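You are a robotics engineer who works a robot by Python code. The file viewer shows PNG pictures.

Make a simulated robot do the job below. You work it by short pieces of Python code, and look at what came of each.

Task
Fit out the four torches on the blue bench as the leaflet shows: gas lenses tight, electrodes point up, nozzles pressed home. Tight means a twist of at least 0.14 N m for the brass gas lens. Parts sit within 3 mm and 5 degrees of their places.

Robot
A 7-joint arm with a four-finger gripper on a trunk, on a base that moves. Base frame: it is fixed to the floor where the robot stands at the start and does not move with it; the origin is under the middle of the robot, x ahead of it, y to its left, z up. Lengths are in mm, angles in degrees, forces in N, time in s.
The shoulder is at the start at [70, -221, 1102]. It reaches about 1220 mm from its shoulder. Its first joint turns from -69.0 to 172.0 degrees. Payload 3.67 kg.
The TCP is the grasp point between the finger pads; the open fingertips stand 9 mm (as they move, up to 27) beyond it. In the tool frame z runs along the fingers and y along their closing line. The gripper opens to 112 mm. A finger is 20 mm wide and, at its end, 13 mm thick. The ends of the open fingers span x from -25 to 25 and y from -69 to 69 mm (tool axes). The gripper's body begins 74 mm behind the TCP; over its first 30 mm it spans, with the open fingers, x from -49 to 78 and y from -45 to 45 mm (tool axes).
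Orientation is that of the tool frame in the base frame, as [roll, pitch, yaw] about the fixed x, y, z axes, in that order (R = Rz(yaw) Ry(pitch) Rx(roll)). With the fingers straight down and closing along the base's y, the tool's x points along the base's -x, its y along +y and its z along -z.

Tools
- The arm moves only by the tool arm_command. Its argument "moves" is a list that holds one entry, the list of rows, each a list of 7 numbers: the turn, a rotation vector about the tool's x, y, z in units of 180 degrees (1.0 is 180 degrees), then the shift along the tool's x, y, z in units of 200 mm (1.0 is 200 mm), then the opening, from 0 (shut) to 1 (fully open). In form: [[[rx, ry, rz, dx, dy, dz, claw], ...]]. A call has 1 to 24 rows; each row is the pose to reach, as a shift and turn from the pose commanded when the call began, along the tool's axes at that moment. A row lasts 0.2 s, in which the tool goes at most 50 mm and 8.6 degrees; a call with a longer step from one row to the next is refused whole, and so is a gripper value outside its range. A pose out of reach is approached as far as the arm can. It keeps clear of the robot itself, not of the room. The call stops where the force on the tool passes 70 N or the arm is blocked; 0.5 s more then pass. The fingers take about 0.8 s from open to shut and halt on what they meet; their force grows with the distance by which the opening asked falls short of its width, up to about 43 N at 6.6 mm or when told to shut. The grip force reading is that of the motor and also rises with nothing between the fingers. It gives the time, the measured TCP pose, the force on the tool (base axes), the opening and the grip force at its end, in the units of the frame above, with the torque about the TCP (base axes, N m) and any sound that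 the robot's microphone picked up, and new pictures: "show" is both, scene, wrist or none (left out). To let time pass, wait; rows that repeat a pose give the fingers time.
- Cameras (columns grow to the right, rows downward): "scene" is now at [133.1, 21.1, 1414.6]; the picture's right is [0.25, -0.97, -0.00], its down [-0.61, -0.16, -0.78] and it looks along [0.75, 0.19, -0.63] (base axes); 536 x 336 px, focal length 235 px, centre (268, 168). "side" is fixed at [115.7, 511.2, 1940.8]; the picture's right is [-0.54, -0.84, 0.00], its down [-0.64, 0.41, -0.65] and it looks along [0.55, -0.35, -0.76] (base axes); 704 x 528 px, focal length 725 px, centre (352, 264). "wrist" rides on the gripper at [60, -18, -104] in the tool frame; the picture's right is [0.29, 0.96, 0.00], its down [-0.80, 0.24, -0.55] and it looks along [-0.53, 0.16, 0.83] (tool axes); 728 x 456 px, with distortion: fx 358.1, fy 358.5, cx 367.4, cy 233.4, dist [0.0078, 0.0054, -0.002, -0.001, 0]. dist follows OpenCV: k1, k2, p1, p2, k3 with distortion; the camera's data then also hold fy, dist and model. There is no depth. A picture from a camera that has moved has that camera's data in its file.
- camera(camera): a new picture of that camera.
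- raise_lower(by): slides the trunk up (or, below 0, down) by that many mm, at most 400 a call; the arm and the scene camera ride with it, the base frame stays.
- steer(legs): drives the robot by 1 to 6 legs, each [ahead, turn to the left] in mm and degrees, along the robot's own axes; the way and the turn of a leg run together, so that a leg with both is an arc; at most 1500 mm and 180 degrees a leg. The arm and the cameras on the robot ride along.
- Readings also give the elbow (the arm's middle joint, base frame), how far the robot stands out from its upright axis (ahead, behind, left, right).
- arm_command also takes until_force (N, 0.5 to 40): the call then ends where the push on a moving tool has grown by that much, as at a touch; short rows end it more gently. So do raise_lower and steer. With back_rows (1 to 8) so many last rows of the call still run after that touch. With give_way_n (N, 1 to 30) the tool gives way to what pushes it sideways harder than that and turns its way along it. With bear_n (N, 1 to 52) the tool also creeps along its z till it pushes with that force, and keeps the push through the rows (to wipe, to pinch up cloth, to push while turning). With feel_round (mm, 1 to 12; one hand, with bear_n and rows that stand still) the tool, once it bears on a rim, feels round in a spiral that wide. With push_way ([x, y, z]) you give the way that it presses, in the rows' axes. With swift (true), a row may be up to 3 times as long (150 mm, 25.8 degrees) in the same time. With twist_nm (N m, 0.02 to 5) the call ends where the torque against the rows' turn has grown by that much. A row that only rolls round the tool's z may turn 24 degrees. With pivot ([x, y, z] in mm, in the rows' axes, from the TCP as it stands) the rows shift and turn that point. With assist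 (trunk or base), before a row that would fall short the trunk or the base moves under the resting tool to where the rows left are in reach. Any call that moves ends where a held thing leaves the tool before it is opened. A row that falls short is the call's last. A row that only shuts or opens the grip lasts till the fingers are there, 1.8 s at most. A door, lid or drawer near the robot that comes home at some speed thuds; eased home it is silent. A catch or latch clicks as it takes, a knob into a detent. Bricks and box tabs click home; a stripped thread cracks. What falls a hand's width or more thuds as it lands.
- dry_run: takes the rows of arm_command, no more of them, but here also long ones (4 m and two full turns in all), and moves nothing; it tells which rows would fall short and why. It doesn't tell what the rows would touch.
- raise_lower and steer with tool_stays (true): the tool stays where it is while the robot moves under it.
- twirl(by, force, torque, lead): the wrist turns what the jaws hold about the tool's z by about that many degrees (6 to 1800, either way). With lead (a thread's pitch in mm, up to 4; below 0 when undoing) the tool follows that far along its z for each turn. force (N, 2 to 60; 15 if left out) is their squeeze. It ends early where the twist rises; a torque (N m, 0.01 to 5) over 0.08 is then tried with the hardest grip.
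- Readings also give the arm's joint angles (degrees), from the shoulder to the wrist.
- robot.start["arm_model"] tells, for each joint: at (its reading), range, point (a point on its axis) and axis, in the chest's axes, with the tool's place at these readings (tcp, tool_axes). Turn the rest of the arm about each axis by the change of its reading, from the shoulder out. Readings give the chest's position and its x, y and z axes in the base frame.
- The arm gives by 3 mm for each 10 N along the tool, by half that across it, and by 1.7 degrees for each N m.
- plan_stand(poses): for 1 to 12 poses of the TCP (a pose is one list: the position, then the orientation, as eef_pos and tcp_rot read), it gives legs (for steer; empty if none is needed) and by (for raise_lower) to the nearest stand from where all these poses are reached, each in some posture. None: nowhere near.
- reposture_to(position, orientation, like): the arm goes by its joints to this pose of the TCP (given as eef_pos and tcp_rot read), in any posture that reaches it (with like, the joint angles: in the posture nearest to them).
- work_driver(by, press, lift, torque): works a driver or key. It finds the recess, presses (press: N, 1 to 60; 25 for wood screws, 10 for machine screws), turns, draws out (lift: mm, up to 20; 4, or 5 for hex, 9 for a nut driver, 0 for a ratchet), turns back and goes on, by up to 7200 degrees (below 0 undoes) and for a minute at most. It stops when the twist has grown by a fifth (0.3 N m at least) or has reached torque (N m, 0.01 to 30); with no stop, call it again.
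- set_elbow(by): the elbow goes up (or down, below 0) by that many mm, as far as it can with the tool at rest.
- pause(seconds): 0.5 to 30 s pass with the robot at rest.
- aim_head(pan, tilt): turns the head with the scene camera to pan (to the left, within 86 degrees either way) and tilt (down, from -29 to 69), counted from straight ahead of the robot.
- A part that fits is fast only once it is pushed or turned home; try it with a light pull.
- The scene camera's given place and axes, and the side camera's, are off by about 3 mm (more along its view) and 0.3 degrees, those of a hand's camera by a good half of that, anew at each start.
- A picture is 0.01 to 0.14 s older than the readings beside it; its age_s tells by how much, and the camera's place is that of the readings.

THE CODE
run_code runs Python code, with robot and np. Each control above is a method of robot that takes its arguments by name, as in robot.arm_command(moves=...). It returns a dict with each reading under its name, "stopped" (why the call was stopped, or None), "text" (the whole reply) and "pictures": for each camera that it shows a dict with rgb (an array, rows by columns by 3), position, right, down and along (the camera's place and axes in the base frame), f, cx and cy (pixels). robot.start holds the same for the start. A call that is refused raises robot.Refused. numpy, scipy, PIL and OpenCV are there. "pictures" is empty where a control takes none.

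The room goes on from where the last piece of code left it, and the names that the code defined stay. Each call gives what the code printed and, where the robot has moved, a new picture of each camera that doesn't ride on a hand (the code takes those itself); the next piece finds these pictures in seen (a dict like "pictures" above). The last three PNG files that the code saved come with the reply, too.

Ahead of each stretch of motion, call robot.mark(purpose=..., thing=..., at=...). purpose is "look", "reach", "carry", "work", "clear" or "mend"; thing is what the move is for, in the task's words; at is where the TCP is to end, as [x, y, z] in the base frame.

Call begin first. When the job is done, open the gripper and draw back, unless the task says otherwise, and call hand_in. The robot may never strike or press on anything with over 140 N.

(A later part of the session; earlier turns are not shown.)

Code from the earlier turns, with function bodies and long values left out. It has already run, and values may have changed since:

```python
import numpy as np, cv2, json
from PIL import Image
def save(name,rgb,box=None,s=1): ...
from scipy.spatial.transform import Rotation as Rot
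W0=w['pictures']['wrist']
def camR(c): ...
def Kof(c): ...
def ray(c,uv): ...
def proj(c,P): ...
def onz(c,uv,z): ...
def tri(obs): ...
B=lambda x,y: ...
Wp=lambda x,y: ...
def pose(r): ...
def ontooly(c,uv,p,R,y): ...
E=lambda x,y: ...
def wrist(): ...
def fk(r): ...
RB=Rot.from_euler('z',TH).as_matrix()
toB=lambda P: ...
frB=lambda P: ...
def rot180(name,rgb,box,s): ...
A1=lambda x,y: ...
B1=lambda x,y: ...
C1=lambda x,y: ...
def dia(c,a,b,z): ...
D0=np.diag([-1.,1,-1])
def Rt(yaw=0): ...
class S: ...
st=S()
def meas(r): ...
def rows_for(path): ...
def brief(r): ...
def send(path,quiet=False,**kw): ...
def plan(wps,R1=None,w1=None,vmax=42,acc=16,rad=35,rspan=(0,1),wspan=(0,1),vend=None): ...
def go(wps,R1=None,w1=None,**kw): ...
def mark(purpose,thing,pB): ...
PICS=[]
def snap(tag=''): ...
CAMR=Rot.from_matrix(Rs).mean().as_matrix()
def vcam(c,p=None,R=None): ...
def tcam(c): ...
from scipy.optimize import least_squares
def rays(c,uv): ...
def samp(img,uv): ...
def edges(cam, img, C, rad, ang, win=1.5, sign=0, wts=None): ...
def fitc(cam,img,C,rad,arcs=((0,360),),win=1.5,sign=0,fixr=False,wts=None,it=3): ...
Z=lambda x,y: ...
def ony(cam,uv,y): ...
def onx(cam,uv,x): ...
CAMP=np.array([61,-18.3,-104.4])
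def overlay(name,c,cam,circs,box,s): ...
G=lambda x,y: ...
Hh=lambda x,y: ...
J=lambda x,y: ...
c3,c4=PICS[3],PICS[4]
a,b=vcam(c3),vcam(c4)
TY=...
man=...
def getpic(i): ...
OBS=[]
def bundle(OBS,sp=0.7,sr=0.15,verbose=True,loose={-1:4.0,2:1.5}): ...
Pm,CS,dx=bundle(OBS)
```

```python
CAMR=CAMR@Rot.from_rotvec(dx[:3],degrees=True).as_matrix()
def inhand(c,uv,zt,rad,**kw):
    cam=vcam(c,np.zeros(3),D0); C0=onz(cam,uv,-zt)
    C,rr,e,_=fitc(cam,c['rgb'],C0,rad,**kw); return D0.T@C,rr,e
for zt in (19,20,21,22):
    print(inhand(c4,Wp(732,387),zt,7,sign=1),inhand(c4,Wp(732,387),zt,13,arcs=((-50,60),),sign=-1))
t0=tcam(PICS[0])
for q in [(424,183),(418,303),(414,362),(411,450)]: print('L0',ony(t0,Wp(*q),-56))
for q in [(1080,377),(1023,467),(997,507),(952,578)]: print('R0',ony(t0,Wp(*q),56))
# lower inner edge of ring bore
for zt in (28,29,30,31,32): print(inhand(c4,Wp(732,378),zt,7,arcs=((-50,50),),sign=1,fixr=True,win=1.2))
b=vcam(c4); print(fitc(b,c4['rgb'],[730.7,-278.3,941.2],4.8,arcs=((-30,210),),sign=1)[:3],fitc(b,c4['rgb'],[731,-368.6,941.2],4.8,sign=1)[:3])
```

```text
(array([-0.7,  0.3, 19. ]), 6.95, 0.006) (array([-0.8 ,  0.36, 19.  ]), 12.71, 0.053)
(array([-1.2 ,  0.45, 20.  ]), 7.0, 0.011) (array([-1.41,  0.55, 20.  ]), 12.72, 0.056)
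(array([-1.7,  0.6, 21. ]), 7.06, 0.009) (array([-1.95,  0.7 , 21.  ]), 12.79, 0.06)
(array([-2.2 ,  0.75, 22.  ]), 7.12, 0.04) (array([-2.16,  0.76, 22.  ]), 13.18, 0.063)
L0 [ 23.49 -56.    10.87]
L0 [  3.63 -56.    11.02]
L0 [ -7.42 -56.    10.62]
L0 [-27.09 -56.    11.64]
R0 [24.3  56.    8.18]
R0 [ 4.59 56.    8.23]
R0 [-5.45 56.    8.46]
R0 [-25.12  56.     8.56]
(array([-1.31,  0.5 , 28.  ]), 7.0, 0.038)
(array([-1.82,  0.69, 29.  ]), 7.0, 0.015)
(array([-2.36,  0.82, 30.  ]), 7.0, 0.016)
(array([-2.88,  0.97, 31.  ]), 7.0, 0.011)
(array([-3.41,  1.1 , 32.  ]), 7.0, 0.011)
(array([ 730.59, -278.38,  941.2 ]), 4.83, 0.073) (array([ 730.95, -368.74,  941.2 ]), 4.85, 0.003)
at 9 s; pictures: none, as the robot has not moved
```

```python
CAMP=np.array([61.9,-18.85,-104.4])
Pm,CS,dx=bundle(OBS,verbose=False); print(dx); print({k:v for k,v in Pm.items()})
h=inhand(c4,Wp(732,387),20.5,7,sign=1)[0]; S1=fitc(vcam(c4),c4['rgb'],[729.7,-278.9,941.2],4.8,arcs=((-30,210),),sign=1)[0]
tgt=S1-D0@h; print(h,S1,tgt)
go([[tgt[0],tgt[1],1000],[tgt[0],tgt[1],976]],acc=12)
c=snap('ring1 low'); save('w.png',c['rgb'],None,2)
cam=vcam(c)
overlay('a.png',c,cam,[(S1,6.3),(S1-[0,0,17],6.3),(S1-[0,0,17],10)],(310,100,450,240),8)
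print(fitc(cam,c['rgb'],[730,-369,941.2],4.8,sign=1)[:3])
```

```text
[ 0.03  0.06 -0.    0.07  0.02]
{'bc1': array([ 689.46, -173.76,  853.31]), 'bc2': array([687.56, 125.89, 853.31]), 'bc3': array([ 880.09, -172.73,  853.31]), 'bc4': array([879.33, 129.41, 853.31]), 'lens1': array([ 797.99, -130.4 ,  882.61]), 'lens2': array([732.58,  26.29, 882.61]), 'lens3': array([807.6 ,  81.4 , 882.61]), 'lens4': array([839.78,  -4.56, 882.61]), 'pegA1': array([ 722.27, -131.69,  860.92]), 'pegA2': array([722.  , -59.59, 860.92]), 'pegA4': array([721.58,  84.86, 860.92]), 'pink1': array([795.53, -76.73, 902.01]), 'pink2': array([818.47,  38.81, 902.01]), 'ring1': array([ 751.55, -129.1 ,  863.83]), 'ring2': array([741.24, -68.12, 863.83]), 'ring3': array([761.91,  -8.65, 863.83]), 'ring4': array([754.13,  69.84, 863.83]), 'screw1': array([ 711.  , -243.87,  854.04]), 'screw2': array([ 875.02, -243.46,  854.04]), 'stub1': array([ 729.98, -278.75,  941.23]), 'stub2': array([ 730.29, -369.1 ,  941.23]), 'white1': array([ 845.37, -131.47,  899.94]), 'white2': array([845.04, -58.89, 899.94])}
[-0.55 -0.03 20.5 ] [ 729.7  -278.92  941.2 ] [ 729.15 -278.89  961.7 ]
t 10.8 cmd [ 729.15 -278.89  976.  ] meas [ 729.62 -279.46  976.6 ] drot [ 0.1 -0.1  0. ] F [ 0.87 -1.09 -0.1 ] T [0.01 0.04 0.  ] w 22.2 g 12.4 j7 9.6 stop None ["joints allow a turn about the tool's z of: [100.0, -230.0]"]
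pic 5 ring1 low cam in cmd tool [  60.64  -15.69 -104.5 ]
(array([ 730.25, -369.11,  941.2 ]), 4.86, 0.004)
at 11 s; pictures: scene, side, w.png, a.png
```

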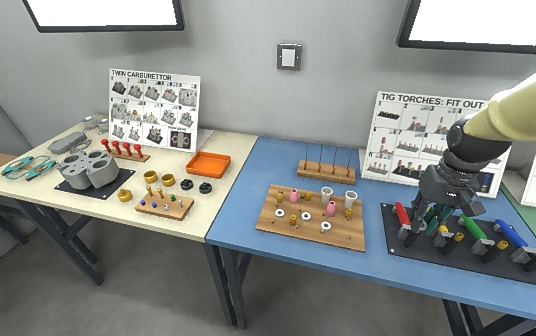

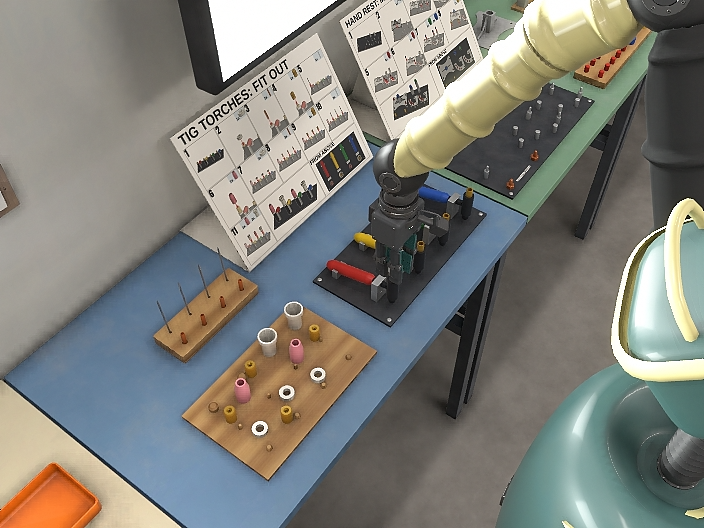

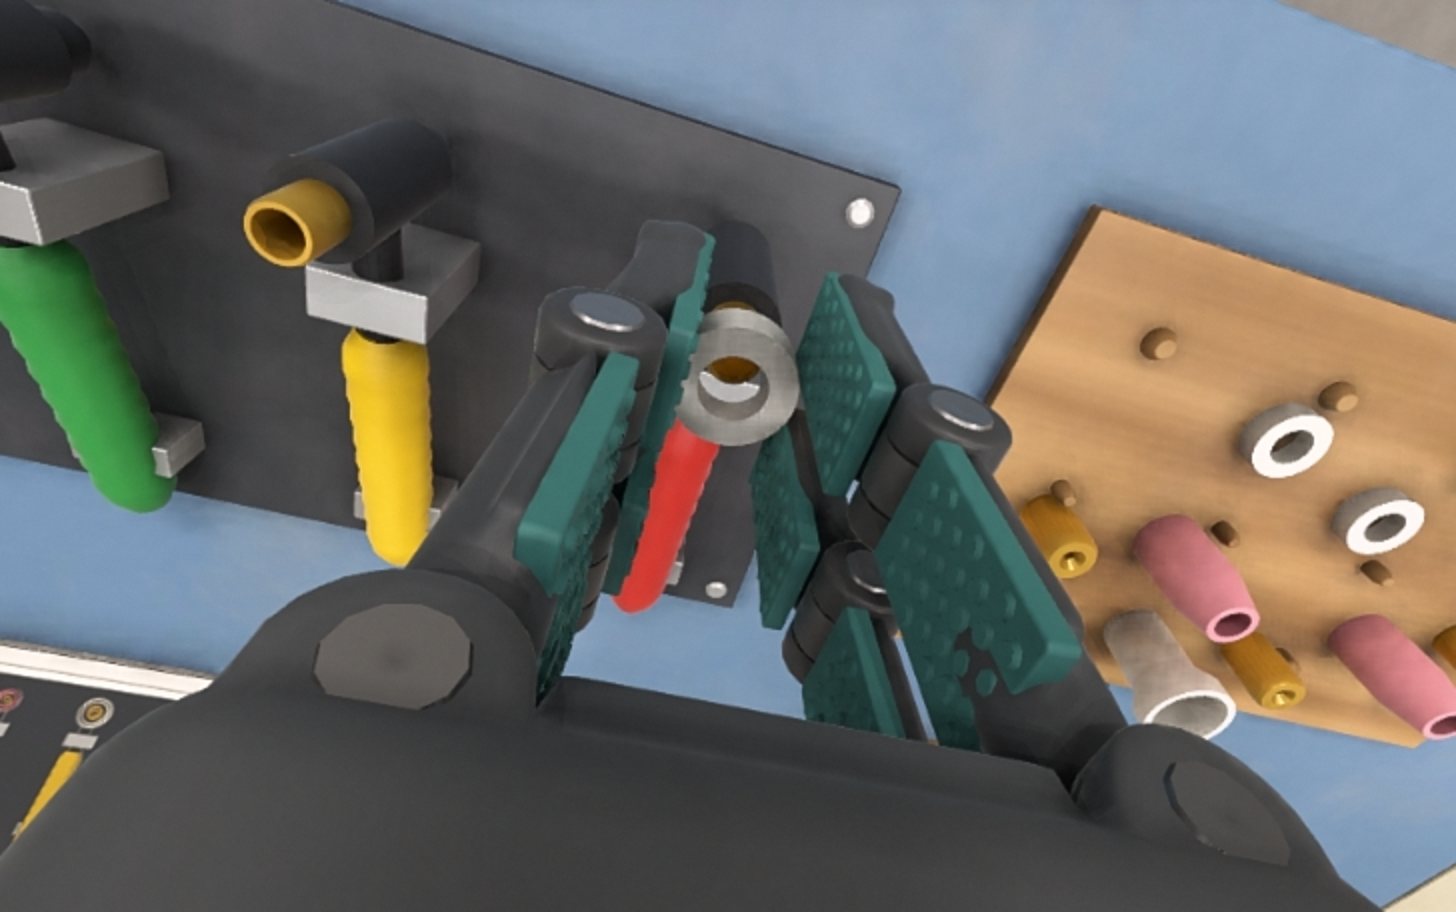

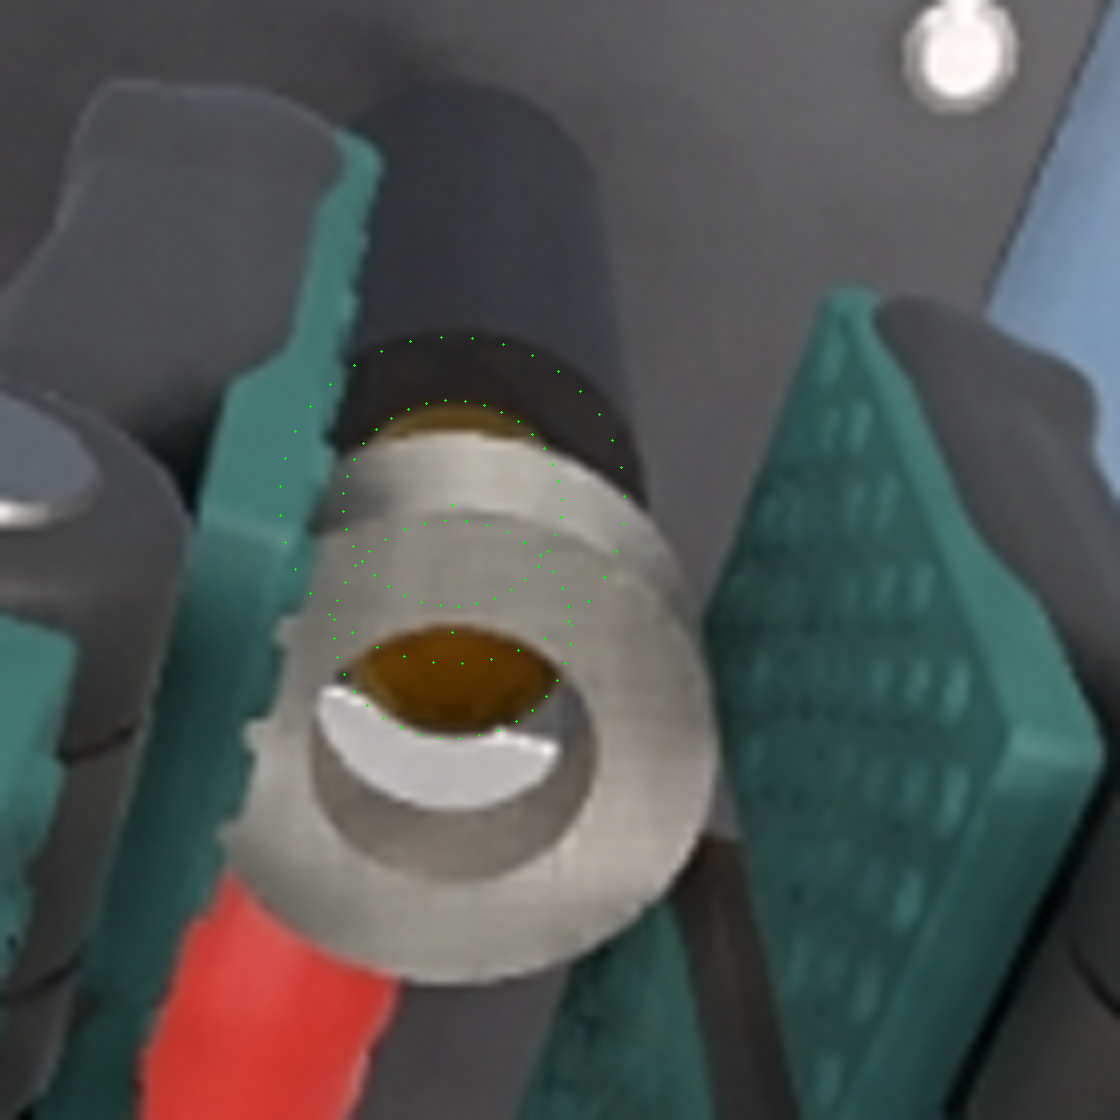

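```python
def down(z1,step=2.0,uf=4,xy=None,**kw):
    z0=st.p[2]; n=int(np.ceil(abs(z0-z1)/step)); xy=st.p[:2] if xy is None else np.array(xy[:2])
    p0=st.p.copy()
    path=[(np.r_[p0[:2]+(xy-p0[:2])*min(1,(i+1)/2),z0+(z1-z0)*(i+1)/n],st.R,st.w) for i in range(n)]
    r=send(path,until_force=uf,quiet=True,**kw)
    if r['stopped'] is not None: st.p[:2]=xy
    brief(r); return r
r=down(952,step=2,uf=4)
print(r['text'])
c=snap('ring1 seated'); save('a.png',c['rgb'],(300,100,460,250),7)
```

```text
t 13.7 cmd [ 729.15 -278.89  954.8 ] meas [ 728.09 -280.37  954.8 ] drot [-0.  -0.2 -0. ] F [-0.06  0.67  0.5 ] T [ 0.    0.01 -0.01] w 22.2 g 12.5 j7 9.7 stop stopped in row 12: the force on the tool changed by as much as was asked; the commanded pose now lies on the row's line, as far along as the tool got ["joints allow a turn about the tool's z of: [110.0, -230.0]", "stopped in row 12: the force on the tool changed by as much as was asked; the commanded pose now lies on the row's line, as far along as the tool got"]
clock: 13.7
eef_pos: [780.2, 1.9, 954.8]
tcp_rot: [-180.0, 0.2, -158.8]
contact_force: [-0.3, 0.6, 0.5]
wrist_torque: [0.0, 0.01, -0.01]
width: 22.2
grasp_force: 12.5
joint angles: [159.1, 7.2, 0.5, 128.8, -13.6, -30.8, 9.7]
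elbow: [539.4, -130.4, 1570.9]
joints allow a turn about the tool's z of: [110.0, -230.0]
trunk travel left (down, up): [-550.0, 290.0]
robot x, y, heading: [166.2, 30.1, 21.1]
stands out: [624.0, 280.0, 300.0, 352.0]
chest position: [165.3, 30.8, 1102.1]
chest axes: [[0.9321, 0.3621, -0.0001], [-0.3621, 0.9321, 0.0003], [0.0002, -0.0002, 1.0]]
head pan, tilt: [14.4, 39.1]
stopped in row 12: the force on the tool changed by as much as was asked; the commanded pose now lies on the row's line, as far along as the tool got
pic 6 ring1 seated cam in cmd tool [  59.96  -16.71 -104.1 ]
at 14 s; pictures: scene, side, a.png
```

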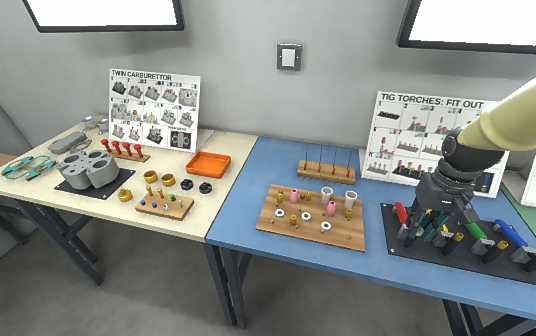

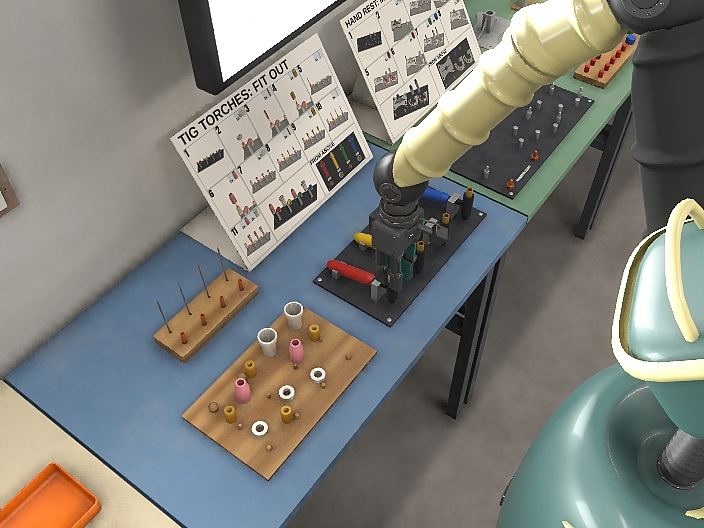

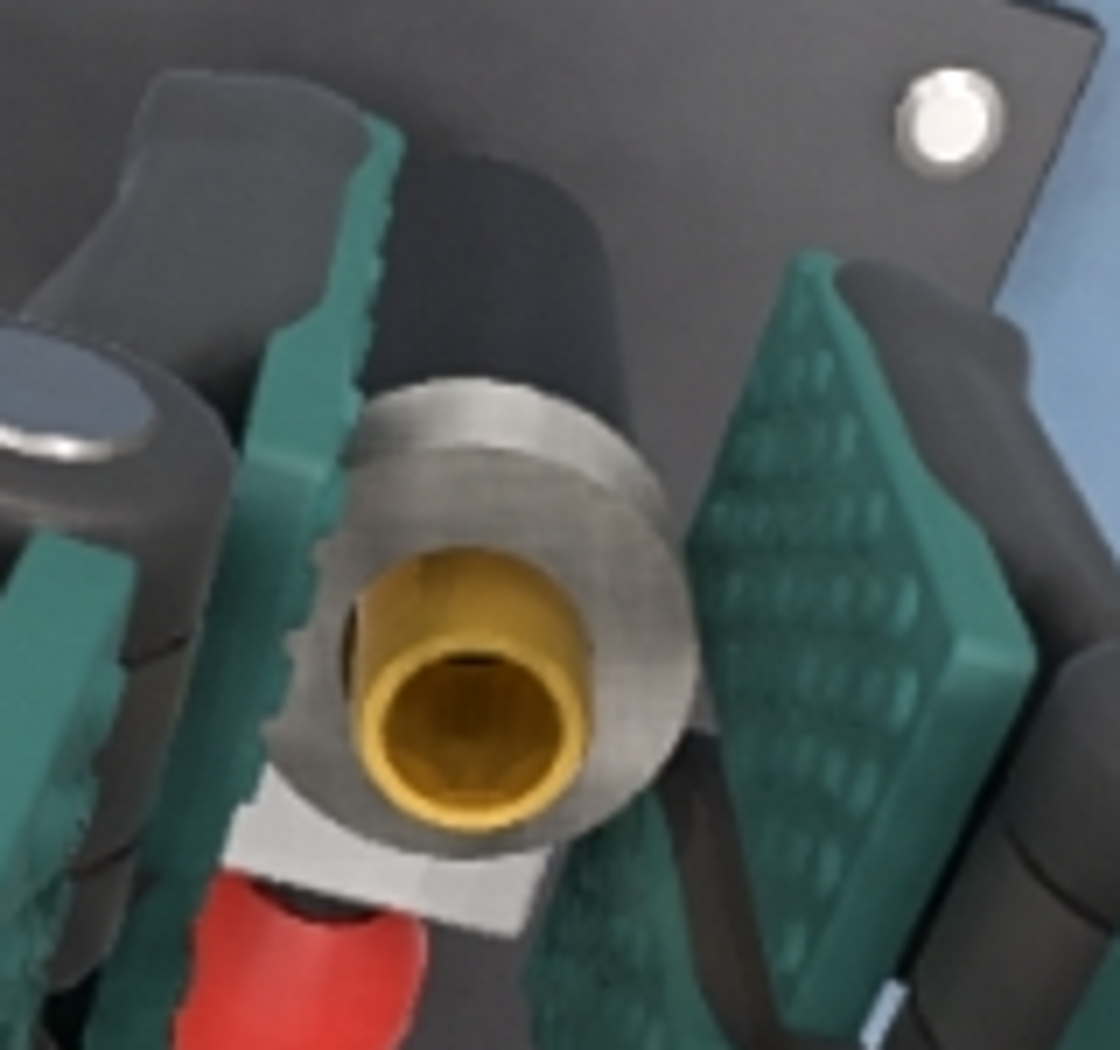

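```python
FR={'ring':(6.9,1),'lens':(4.5,1),'pink':(5.9,1),'white':(14.05,1),'stub':(4.82,1),'pegA':(3.25,-1),'screw':(4.25,-1)}
def localize(c,keys,verbose=True,sr=0.08,sp=2.0,arcs={}):
    cam=vcam(c); ob=[]
    for k in keys:
        rad,sg=FR[k.rstrip('0123456789')]
        C,rr,e,_=fitc(cam,c['rgb'],Pm[k],rad,sign=sg,win=1.8,arcs=arcs.get(k,((0,360),)))
        if verbose: print('  ',k,C-Pm[k],rr,e)
        if abs(rr-rad)<0.45 and e<0.17: ob.append((k,proj(cam,C)))
    def f(x):
        cm=vcam(c,c['cp']+x[:3],Rot.from_rotvec(x[3:],degrees=True).as_matrix()@c['cR'])
        return np.r_[np.concatenate([(proj(cm,Pm[k])-q)/(0.5 if 'screw' in k else 0.25) for k,q in ob]),x[:3]/sp,x[3:]/sr]
    s=least_squares(f,np.zeros(6),loss='soft_l1'); c['ob']=ob
    print('pose offset',s.x,'n',len(ob),'rms',np.sqrt(np.mean(s.fun**2)).round(2))
    return s.x
x=localize(PICS[5],['stub2','screw1','screw2','pegA1','pegA2','ring2','ring3','lens1','pink1'],verbose=False)
x=localize(PICS[6],['stub1','stub2','screw1','screw2','pegA1','pegA2','ring2','lens1','pink1'])
```

```text
pose offset [ 0.38 -0.28 -0.59 -0.02  0.01 -0.04] n 8 rms 0.48
   stub1 [0.2 0.3 0. ] 4.86 0.005
   stub2 [0.21 0.66 0.  ] 4.84 0.003
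   screw1 [0.26 0.19 0.  ] 3.7 0.156
   screw2 [-0.17  0.44  0.  ] 4.46 0.076
   pegA1 [0.08 0.47 0.  ] 3.22 0.075
   pegA2 [0.15 0.75 0.  ] 3.22 0.074
   ring2 [0.21 0.73 0.  ] 6.98 0.077
   lens1 [0.18 0.87 0.  ] 4.55 0.083
   pink1 [0.2  0.49 0.  ] 5.97 0.085
pose offset [-0.35 -0.37  0.26 -0.1  -0.03 -0.05] n 8 rms 0.56
at 14 s; pictures: none, as the robot has not moved
```

```python
st.p[2]=955.2
mark('clear','white insulator ring',[729,-279,1000])
send([(st.p.copy(),st.R,32)],quiet=True)
mark('reach','copper collet',[945,-122,990])
go([[729.15,-278.9,1005],[860,-135,1015],[945,-122,990]],rad=50)
c=snap('collet1 hover'); save('w.png',c['rgb'],None,2)
```

```text
t 16.8 cmd [ 945. -122.  990.] meas [ 945.28 -122.21  989.5 ] drot [-0.  0. -0.] F [-0.5  -0.45  0.1 ] T [ 0.01 -0.03 -0.02] w 31.6 g 0.1 j7 14.8 stop None ["joints allow a turn about the tool's z of: [60.0, -230.0]"]
pic 7 collet1 hover cam in cmd tool [  59.02  -17.32 -104.3 ]
at 17 s; pictures: scene, side, w.png
```

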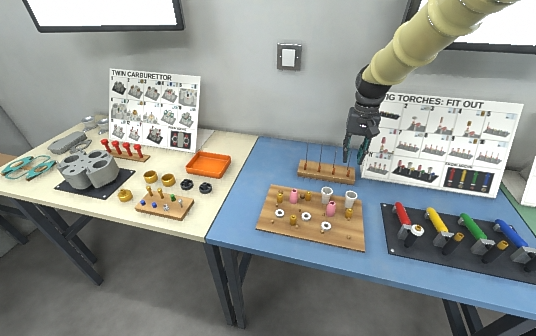

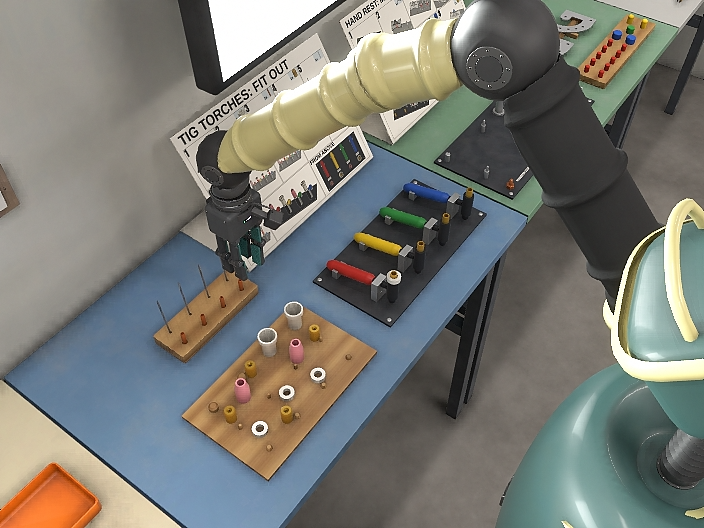

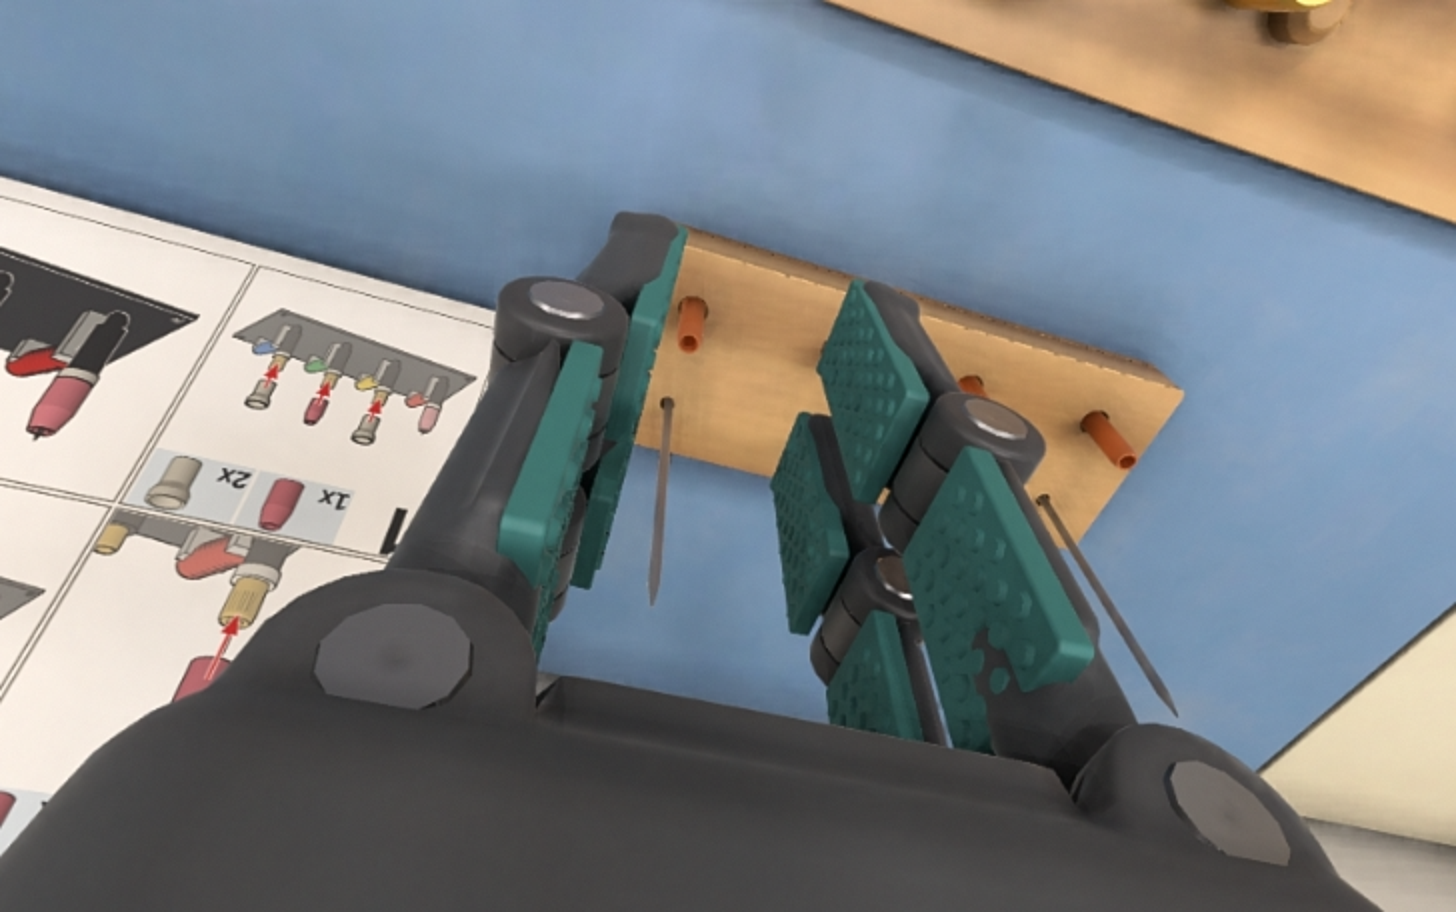

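```python
c7=PICS[7]
save('a.png',c7['rgb'],(315,135,375,310),8)
save('b.png',c7['rgb'],(500,170,610,370),7)
Image.fromarray(c7['rgb'][130:370,0:260][::-1,::-1]).resize((1300,1200),Image.BICUBIC).save('c.png')
```

```text
at 17 s; pictures: a.png, b.png, c.png
```

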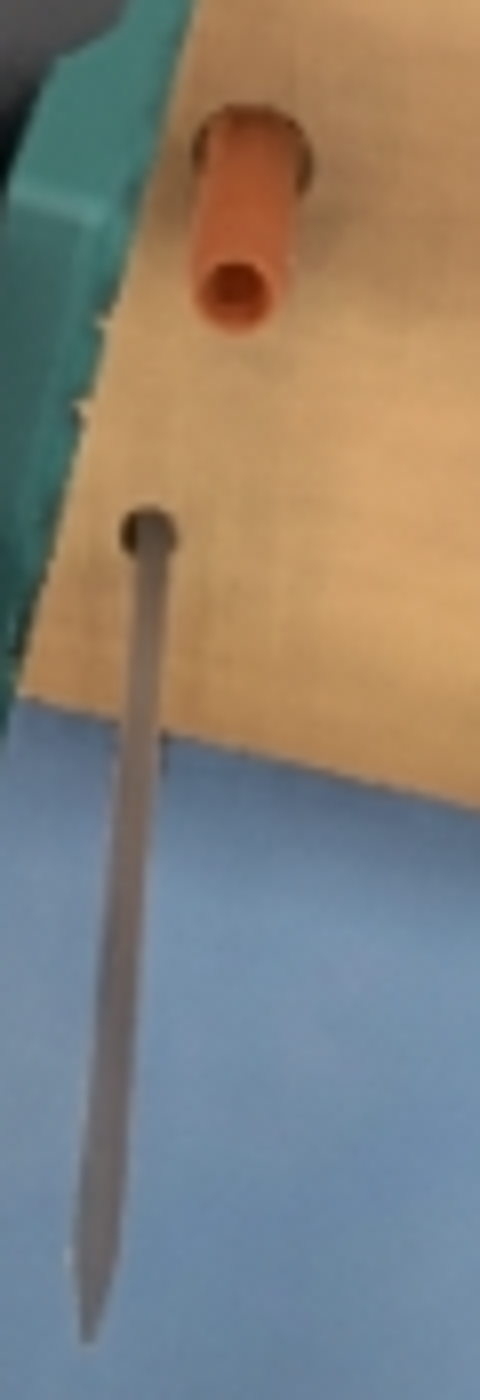

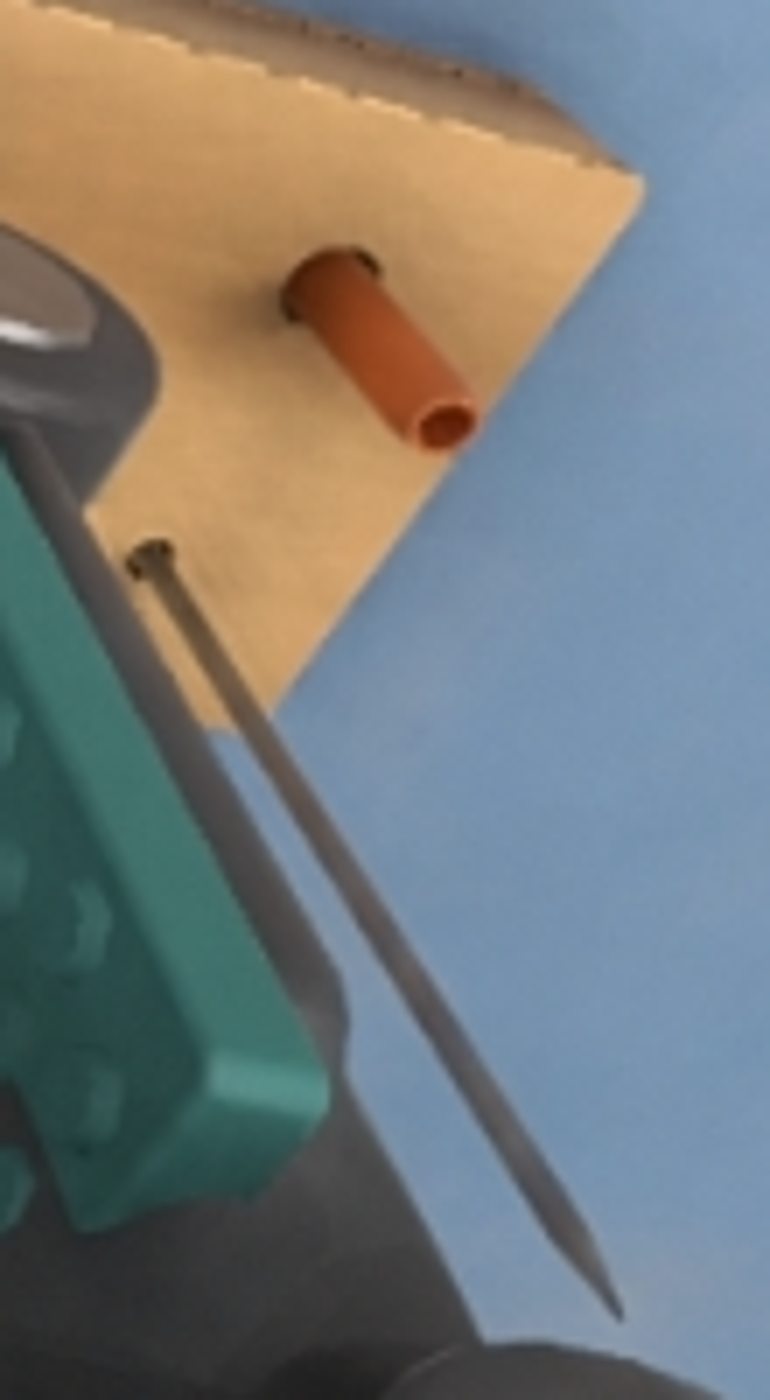

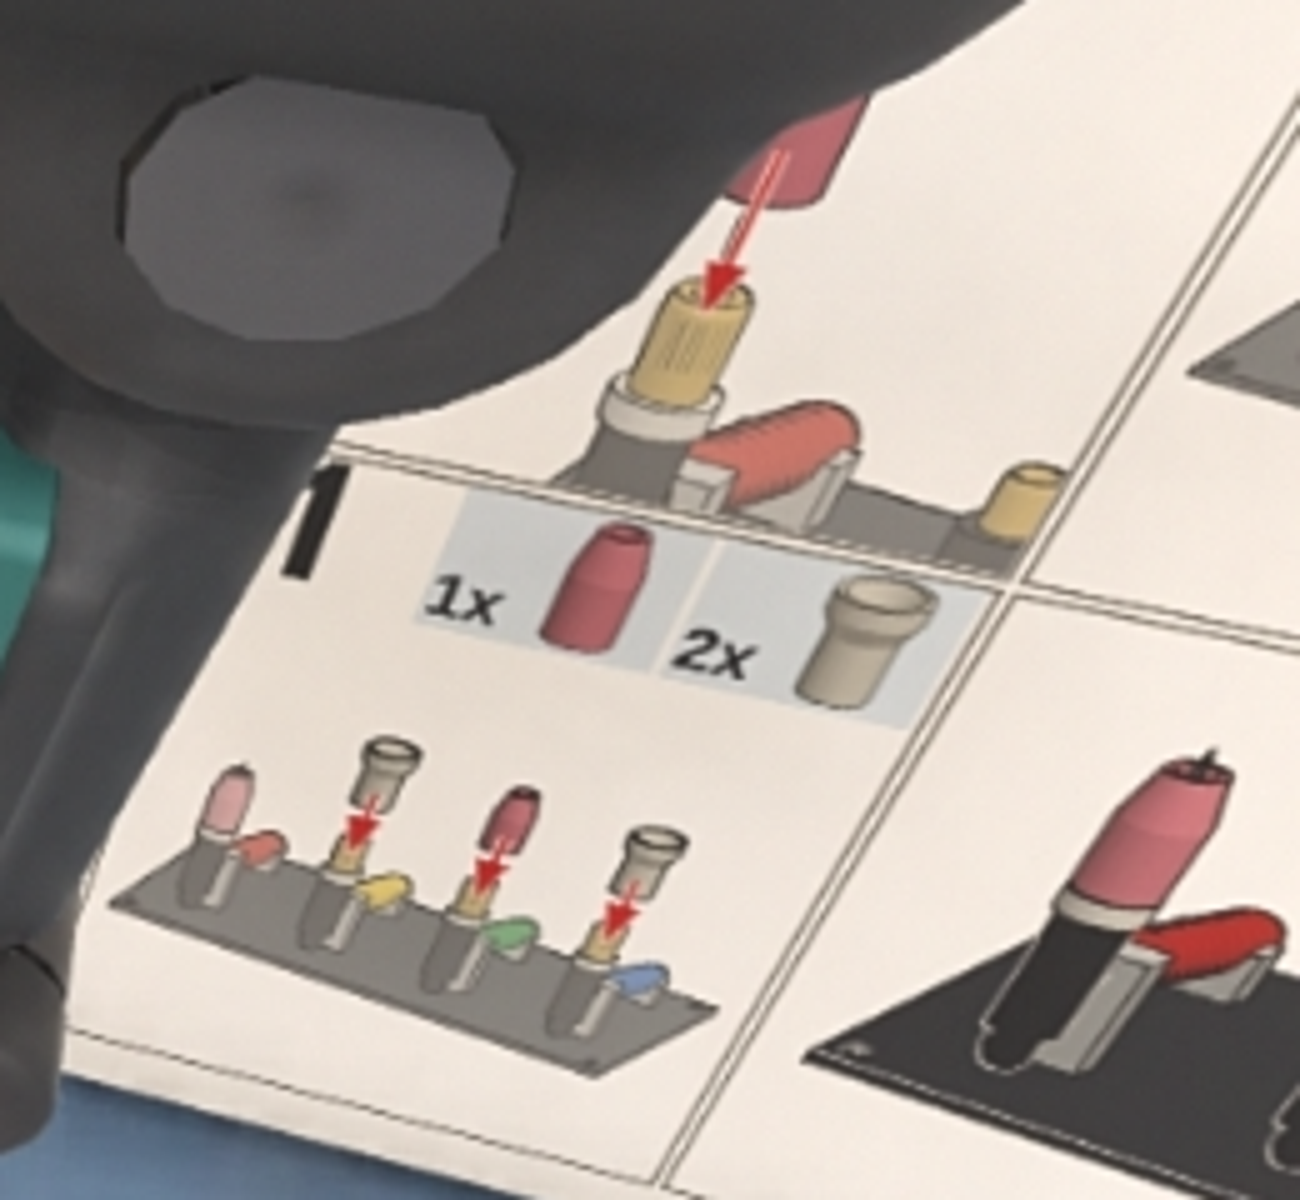

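```python
K1=lambda x,y:(315+x/8-.5,135+y/8-.5); K2=lambda x,y:(500+x/7-.5,170+y/7-.5)
a=CS[0]; b=vcam(c7)
for k,(x,y) in {'c1':(C1(236,349),K1(235,292)),'c1b':(C1(272,272),K1(252,163)),'e1':(C1(108,858),K1(86,1349)),'e1b':(C1(240,458),K1(149,535)),
 'c4':(C1(1194,589),K2(446,425)),'c4b':(C1(1188,502),K2(332,286)),'e4':(C1(1163,1085),K2(625,1325)),'e4b':(C1(1119,671),K2(150,561)),'corner':(C1(1366,438),K2(648,178))}.items():
    print(k,*tri([(a,x),(b,y)]))
print('collet d',dia(b,K1(200,230),K1(296,230),892),'hole',dia(b,K1(191,163),K1(314,163),876),'bore',dia(b,K1(204,292),K1(267,292),902),'top',dia(b,K1(193,292),K1(278,292),902))
print('el d',dia(b,K1(77,1200),K1(123,1200),958),dia(b,K1(135,570),K1(168,570),880),'hole',dia(b,K1(120,535),K1(178,535),876))
for k,q in {'c2':C1(569,432),'c3':C1(888,512)}.items(): print(k,onz(a,q,902))
```

```text
c1 [ 972.3  -127.88  893.9 ] [0.16, 0.16]
c1b [ 971.48 -127.76  870.37] [0.34, 0.34]
e1 [1011.88 -123.54  965.33] [0.13, 0.13]
e1b [1008.47 -127.77  868.2 ] [0.02, 0.02]
c4 [970.77  22.25 895.98] [0.11, 0.11]
c4b [970.95  22.73 869.55] [0.26, 0.26]
e4 [1009.31   26.53  967.6 ] [0.24, 0.24]
e4b [1007.06   22.44  869.84] [0.21, 0.21]
corner [951.11  46.54 869.3 ] [0.35, 0.35]
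collet d 7.203363749295107 hole 9.82216706031982 bore 4.55203868899608 top 6.141635754465183
el d 2.908592138938097 2.820668726409083 hole 5.010788810213638
c2 [967.23 -77.42 902.  ]
c3 [967.16 -28.29 902.  ]
at 17 s; pictures: none, as the robot has not moved
```

```python
Cc=onz(b,K1(235,292),895.0); print(Cc)
tg=np.array([Cc[0]-15,Cc[1],909])
mark('reach','copper collet',tg)
go([[tg[0],tg[1],945],tg],w1=24,acc=12)
c=snap('collet1 pre'); save('w.png',c['rgb'],None,2); save('a.png',c['rgb'],(310,150,430,330),7)
```

```text
[ 971.68 -128.05  895.  ]
t 18.1 cmd [ 956.68 -128.05  909.  ] meas [ 958.1  -128.14  908.7 ] drot [ 0.1  0.3 -0. ] F [-0.01  0.54 -0.4 ] T [0.01 0.02 0.03] w 23.6 g 0.0 j7 14.4 stop None ["joints allow a turn about the tool's z of: [70.0, -230.0]"]
pic 8 collet1 pre cam in cmd tool [  58.31  -16.4  -103.6 ]
at 18 s; pictures: scene, side, w.png, a.png
```

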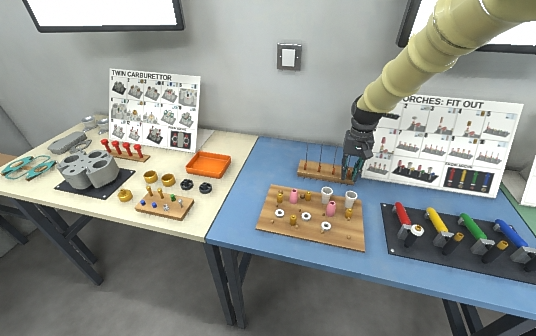

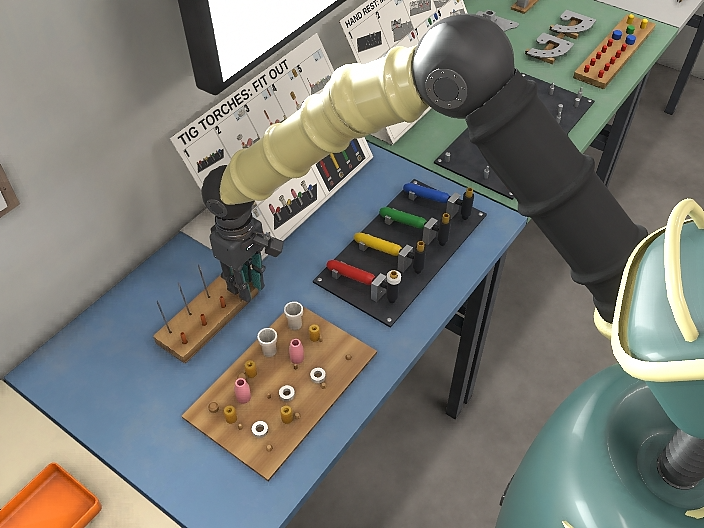

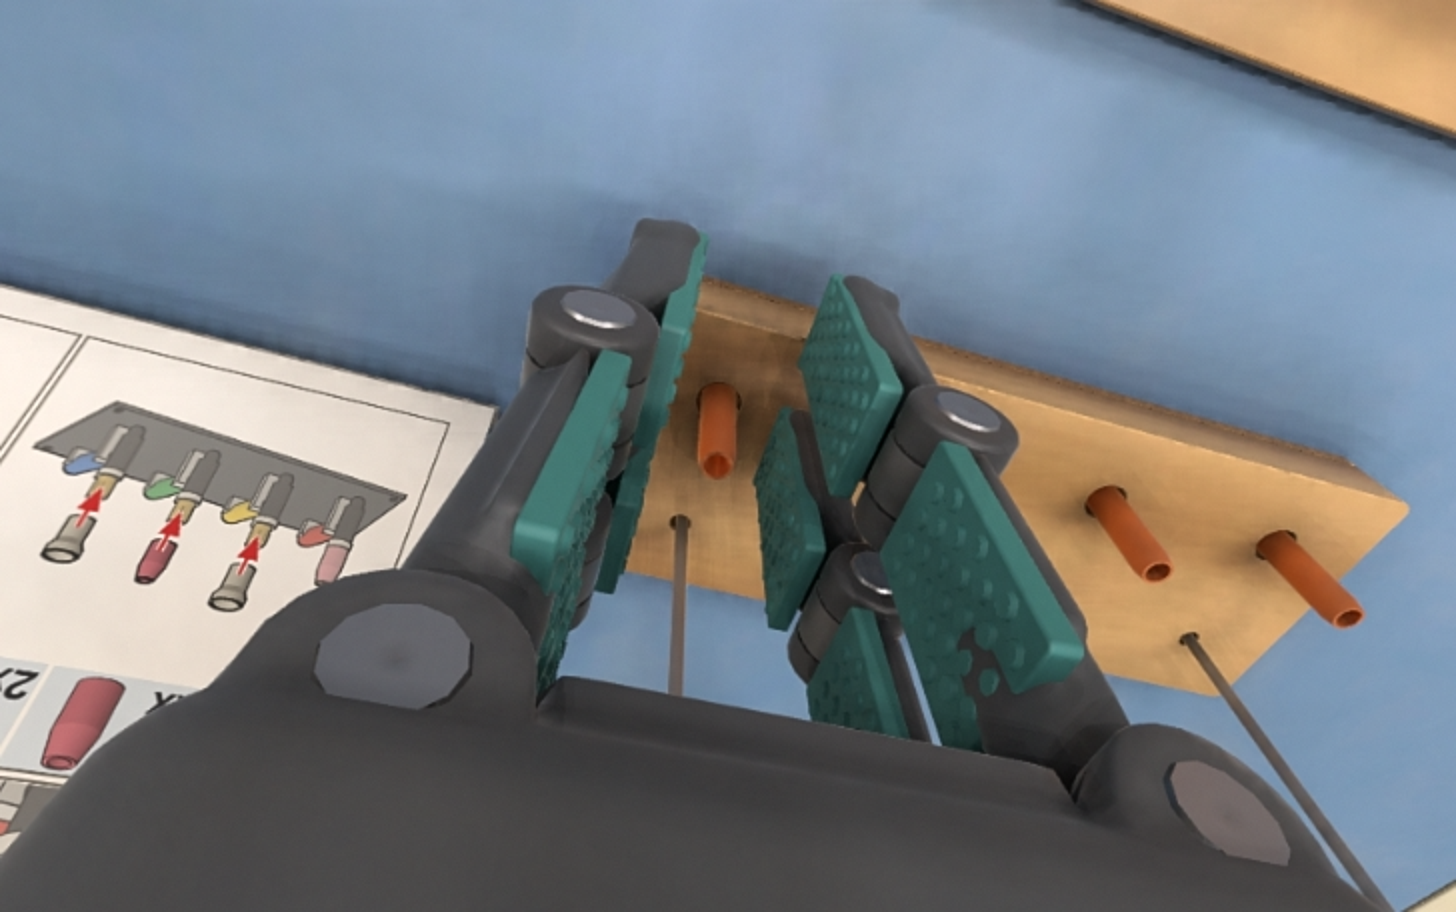

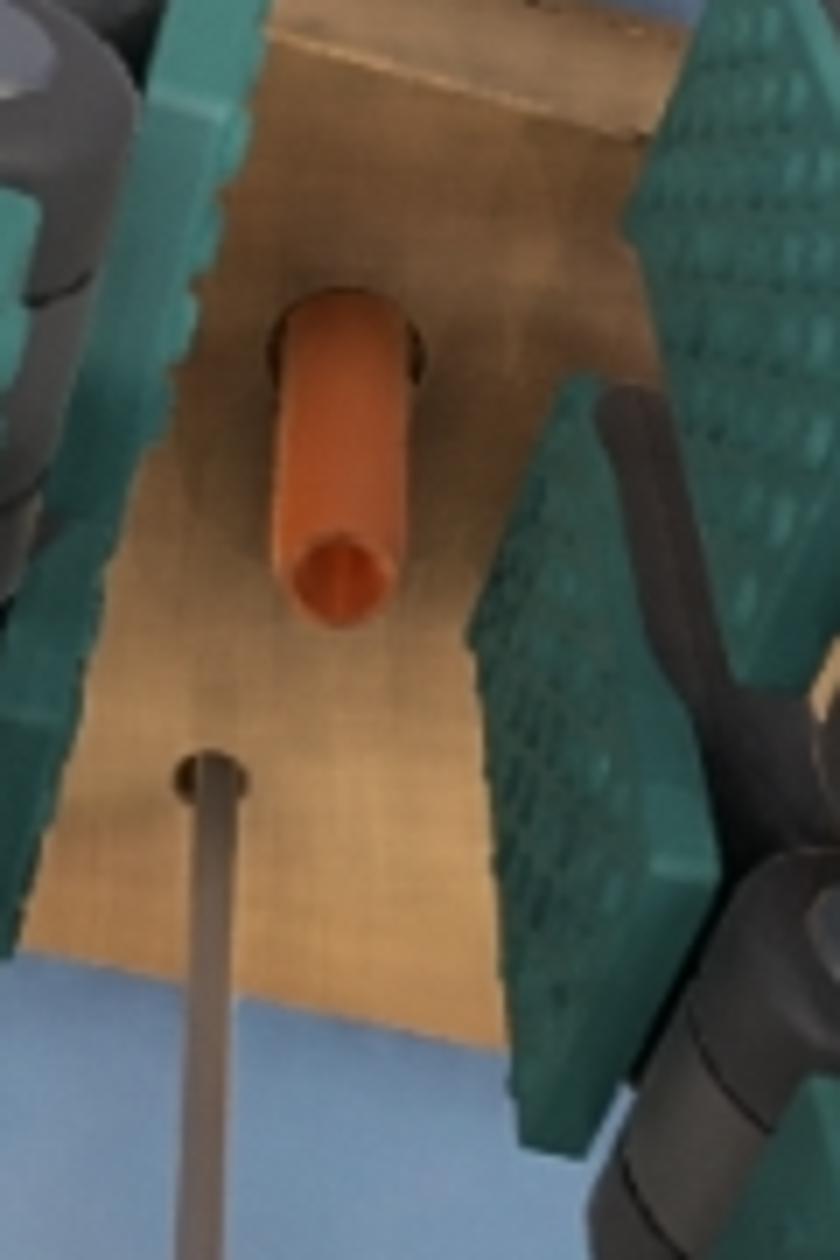

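```python
c8=PICS[8]; K3=lambda x,y:(310+x/7-.5,150+y/7-.5); cam=vcam(c8)
for k,o in {'c1':[(a,C1(236,349)),(b,K1(235,292)),(cam,K3(341,583))],'c1b':[(a,C1(272,272)),(b,K1(252,163)),(cam,K3(347,356))],'e1b':[(a,C1(240,458)),(b,K1(149,535)),(cam,K3(211,780))],
 'c4':[(a,C1(1194,589)),(b,K2(446,425)),(cam,Wp(1348,618))],'c3':[(a,C1(888,512)),(cam,Wp(1157,571))],'e3b':[(a,C1(835,602)),(cam,Wp(1189,639))]}.items(): print(k,*tri(o))
print(onz(cam,K3(341,583),895.3),onz(cam,K3(347,356),869.8), dia(cam,K3(278,450),K3(409,450),882),dia(cam,K3(196,850),K3(238,850),877))
r=send([(st.p.copy(),st.R,0.0)])
c=snap('collet1 gripped'); save('w.png',c['rgb'],None,2)
```

```text
c1 [ 971.33 -127.62  895.44] [0.14, 0.47, 0.48]
c1b [ 971.09 -127.66  870.28] [0.65, 0.37, 0.8]
e1b [1007.77 -127.55  869.05] [0.16, 0.34, 0.49]
c4 [970.11  22.01 896.54] [0.38, 0.42, 0.68]
c3 [970.15 -27.55 896.22] [0.51, 0.51]
e3b [970.87 -33.91 919.35] [2.42, 2.42]
[ 971.1  -127.21  895.3 ] [ 970.47 -127.44  869.8 ] 7.966876180804129 2.9545394230820077
t 18.9 cmd [ 956.68 -128.05  909.  ] meas [ 958.22 -127.55  909.6 ] drot [ 0.1  0.3 -0. ] F [-0.39 -0.17  0.3 ] T [-0.04  0.01 -0.02] w 7.9 g 42.4 j7 14.4 stop None ['mean force: [0.07, -0.05, -0.26]', "joints allow a turn about the tool's z of: [70.0, -230.0]"]
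pic 9 collet1 gripped cam in cmd tool [  57.76  -17.47 -104.9 ]
at 19 s; pictures: scene, side, w.png
```

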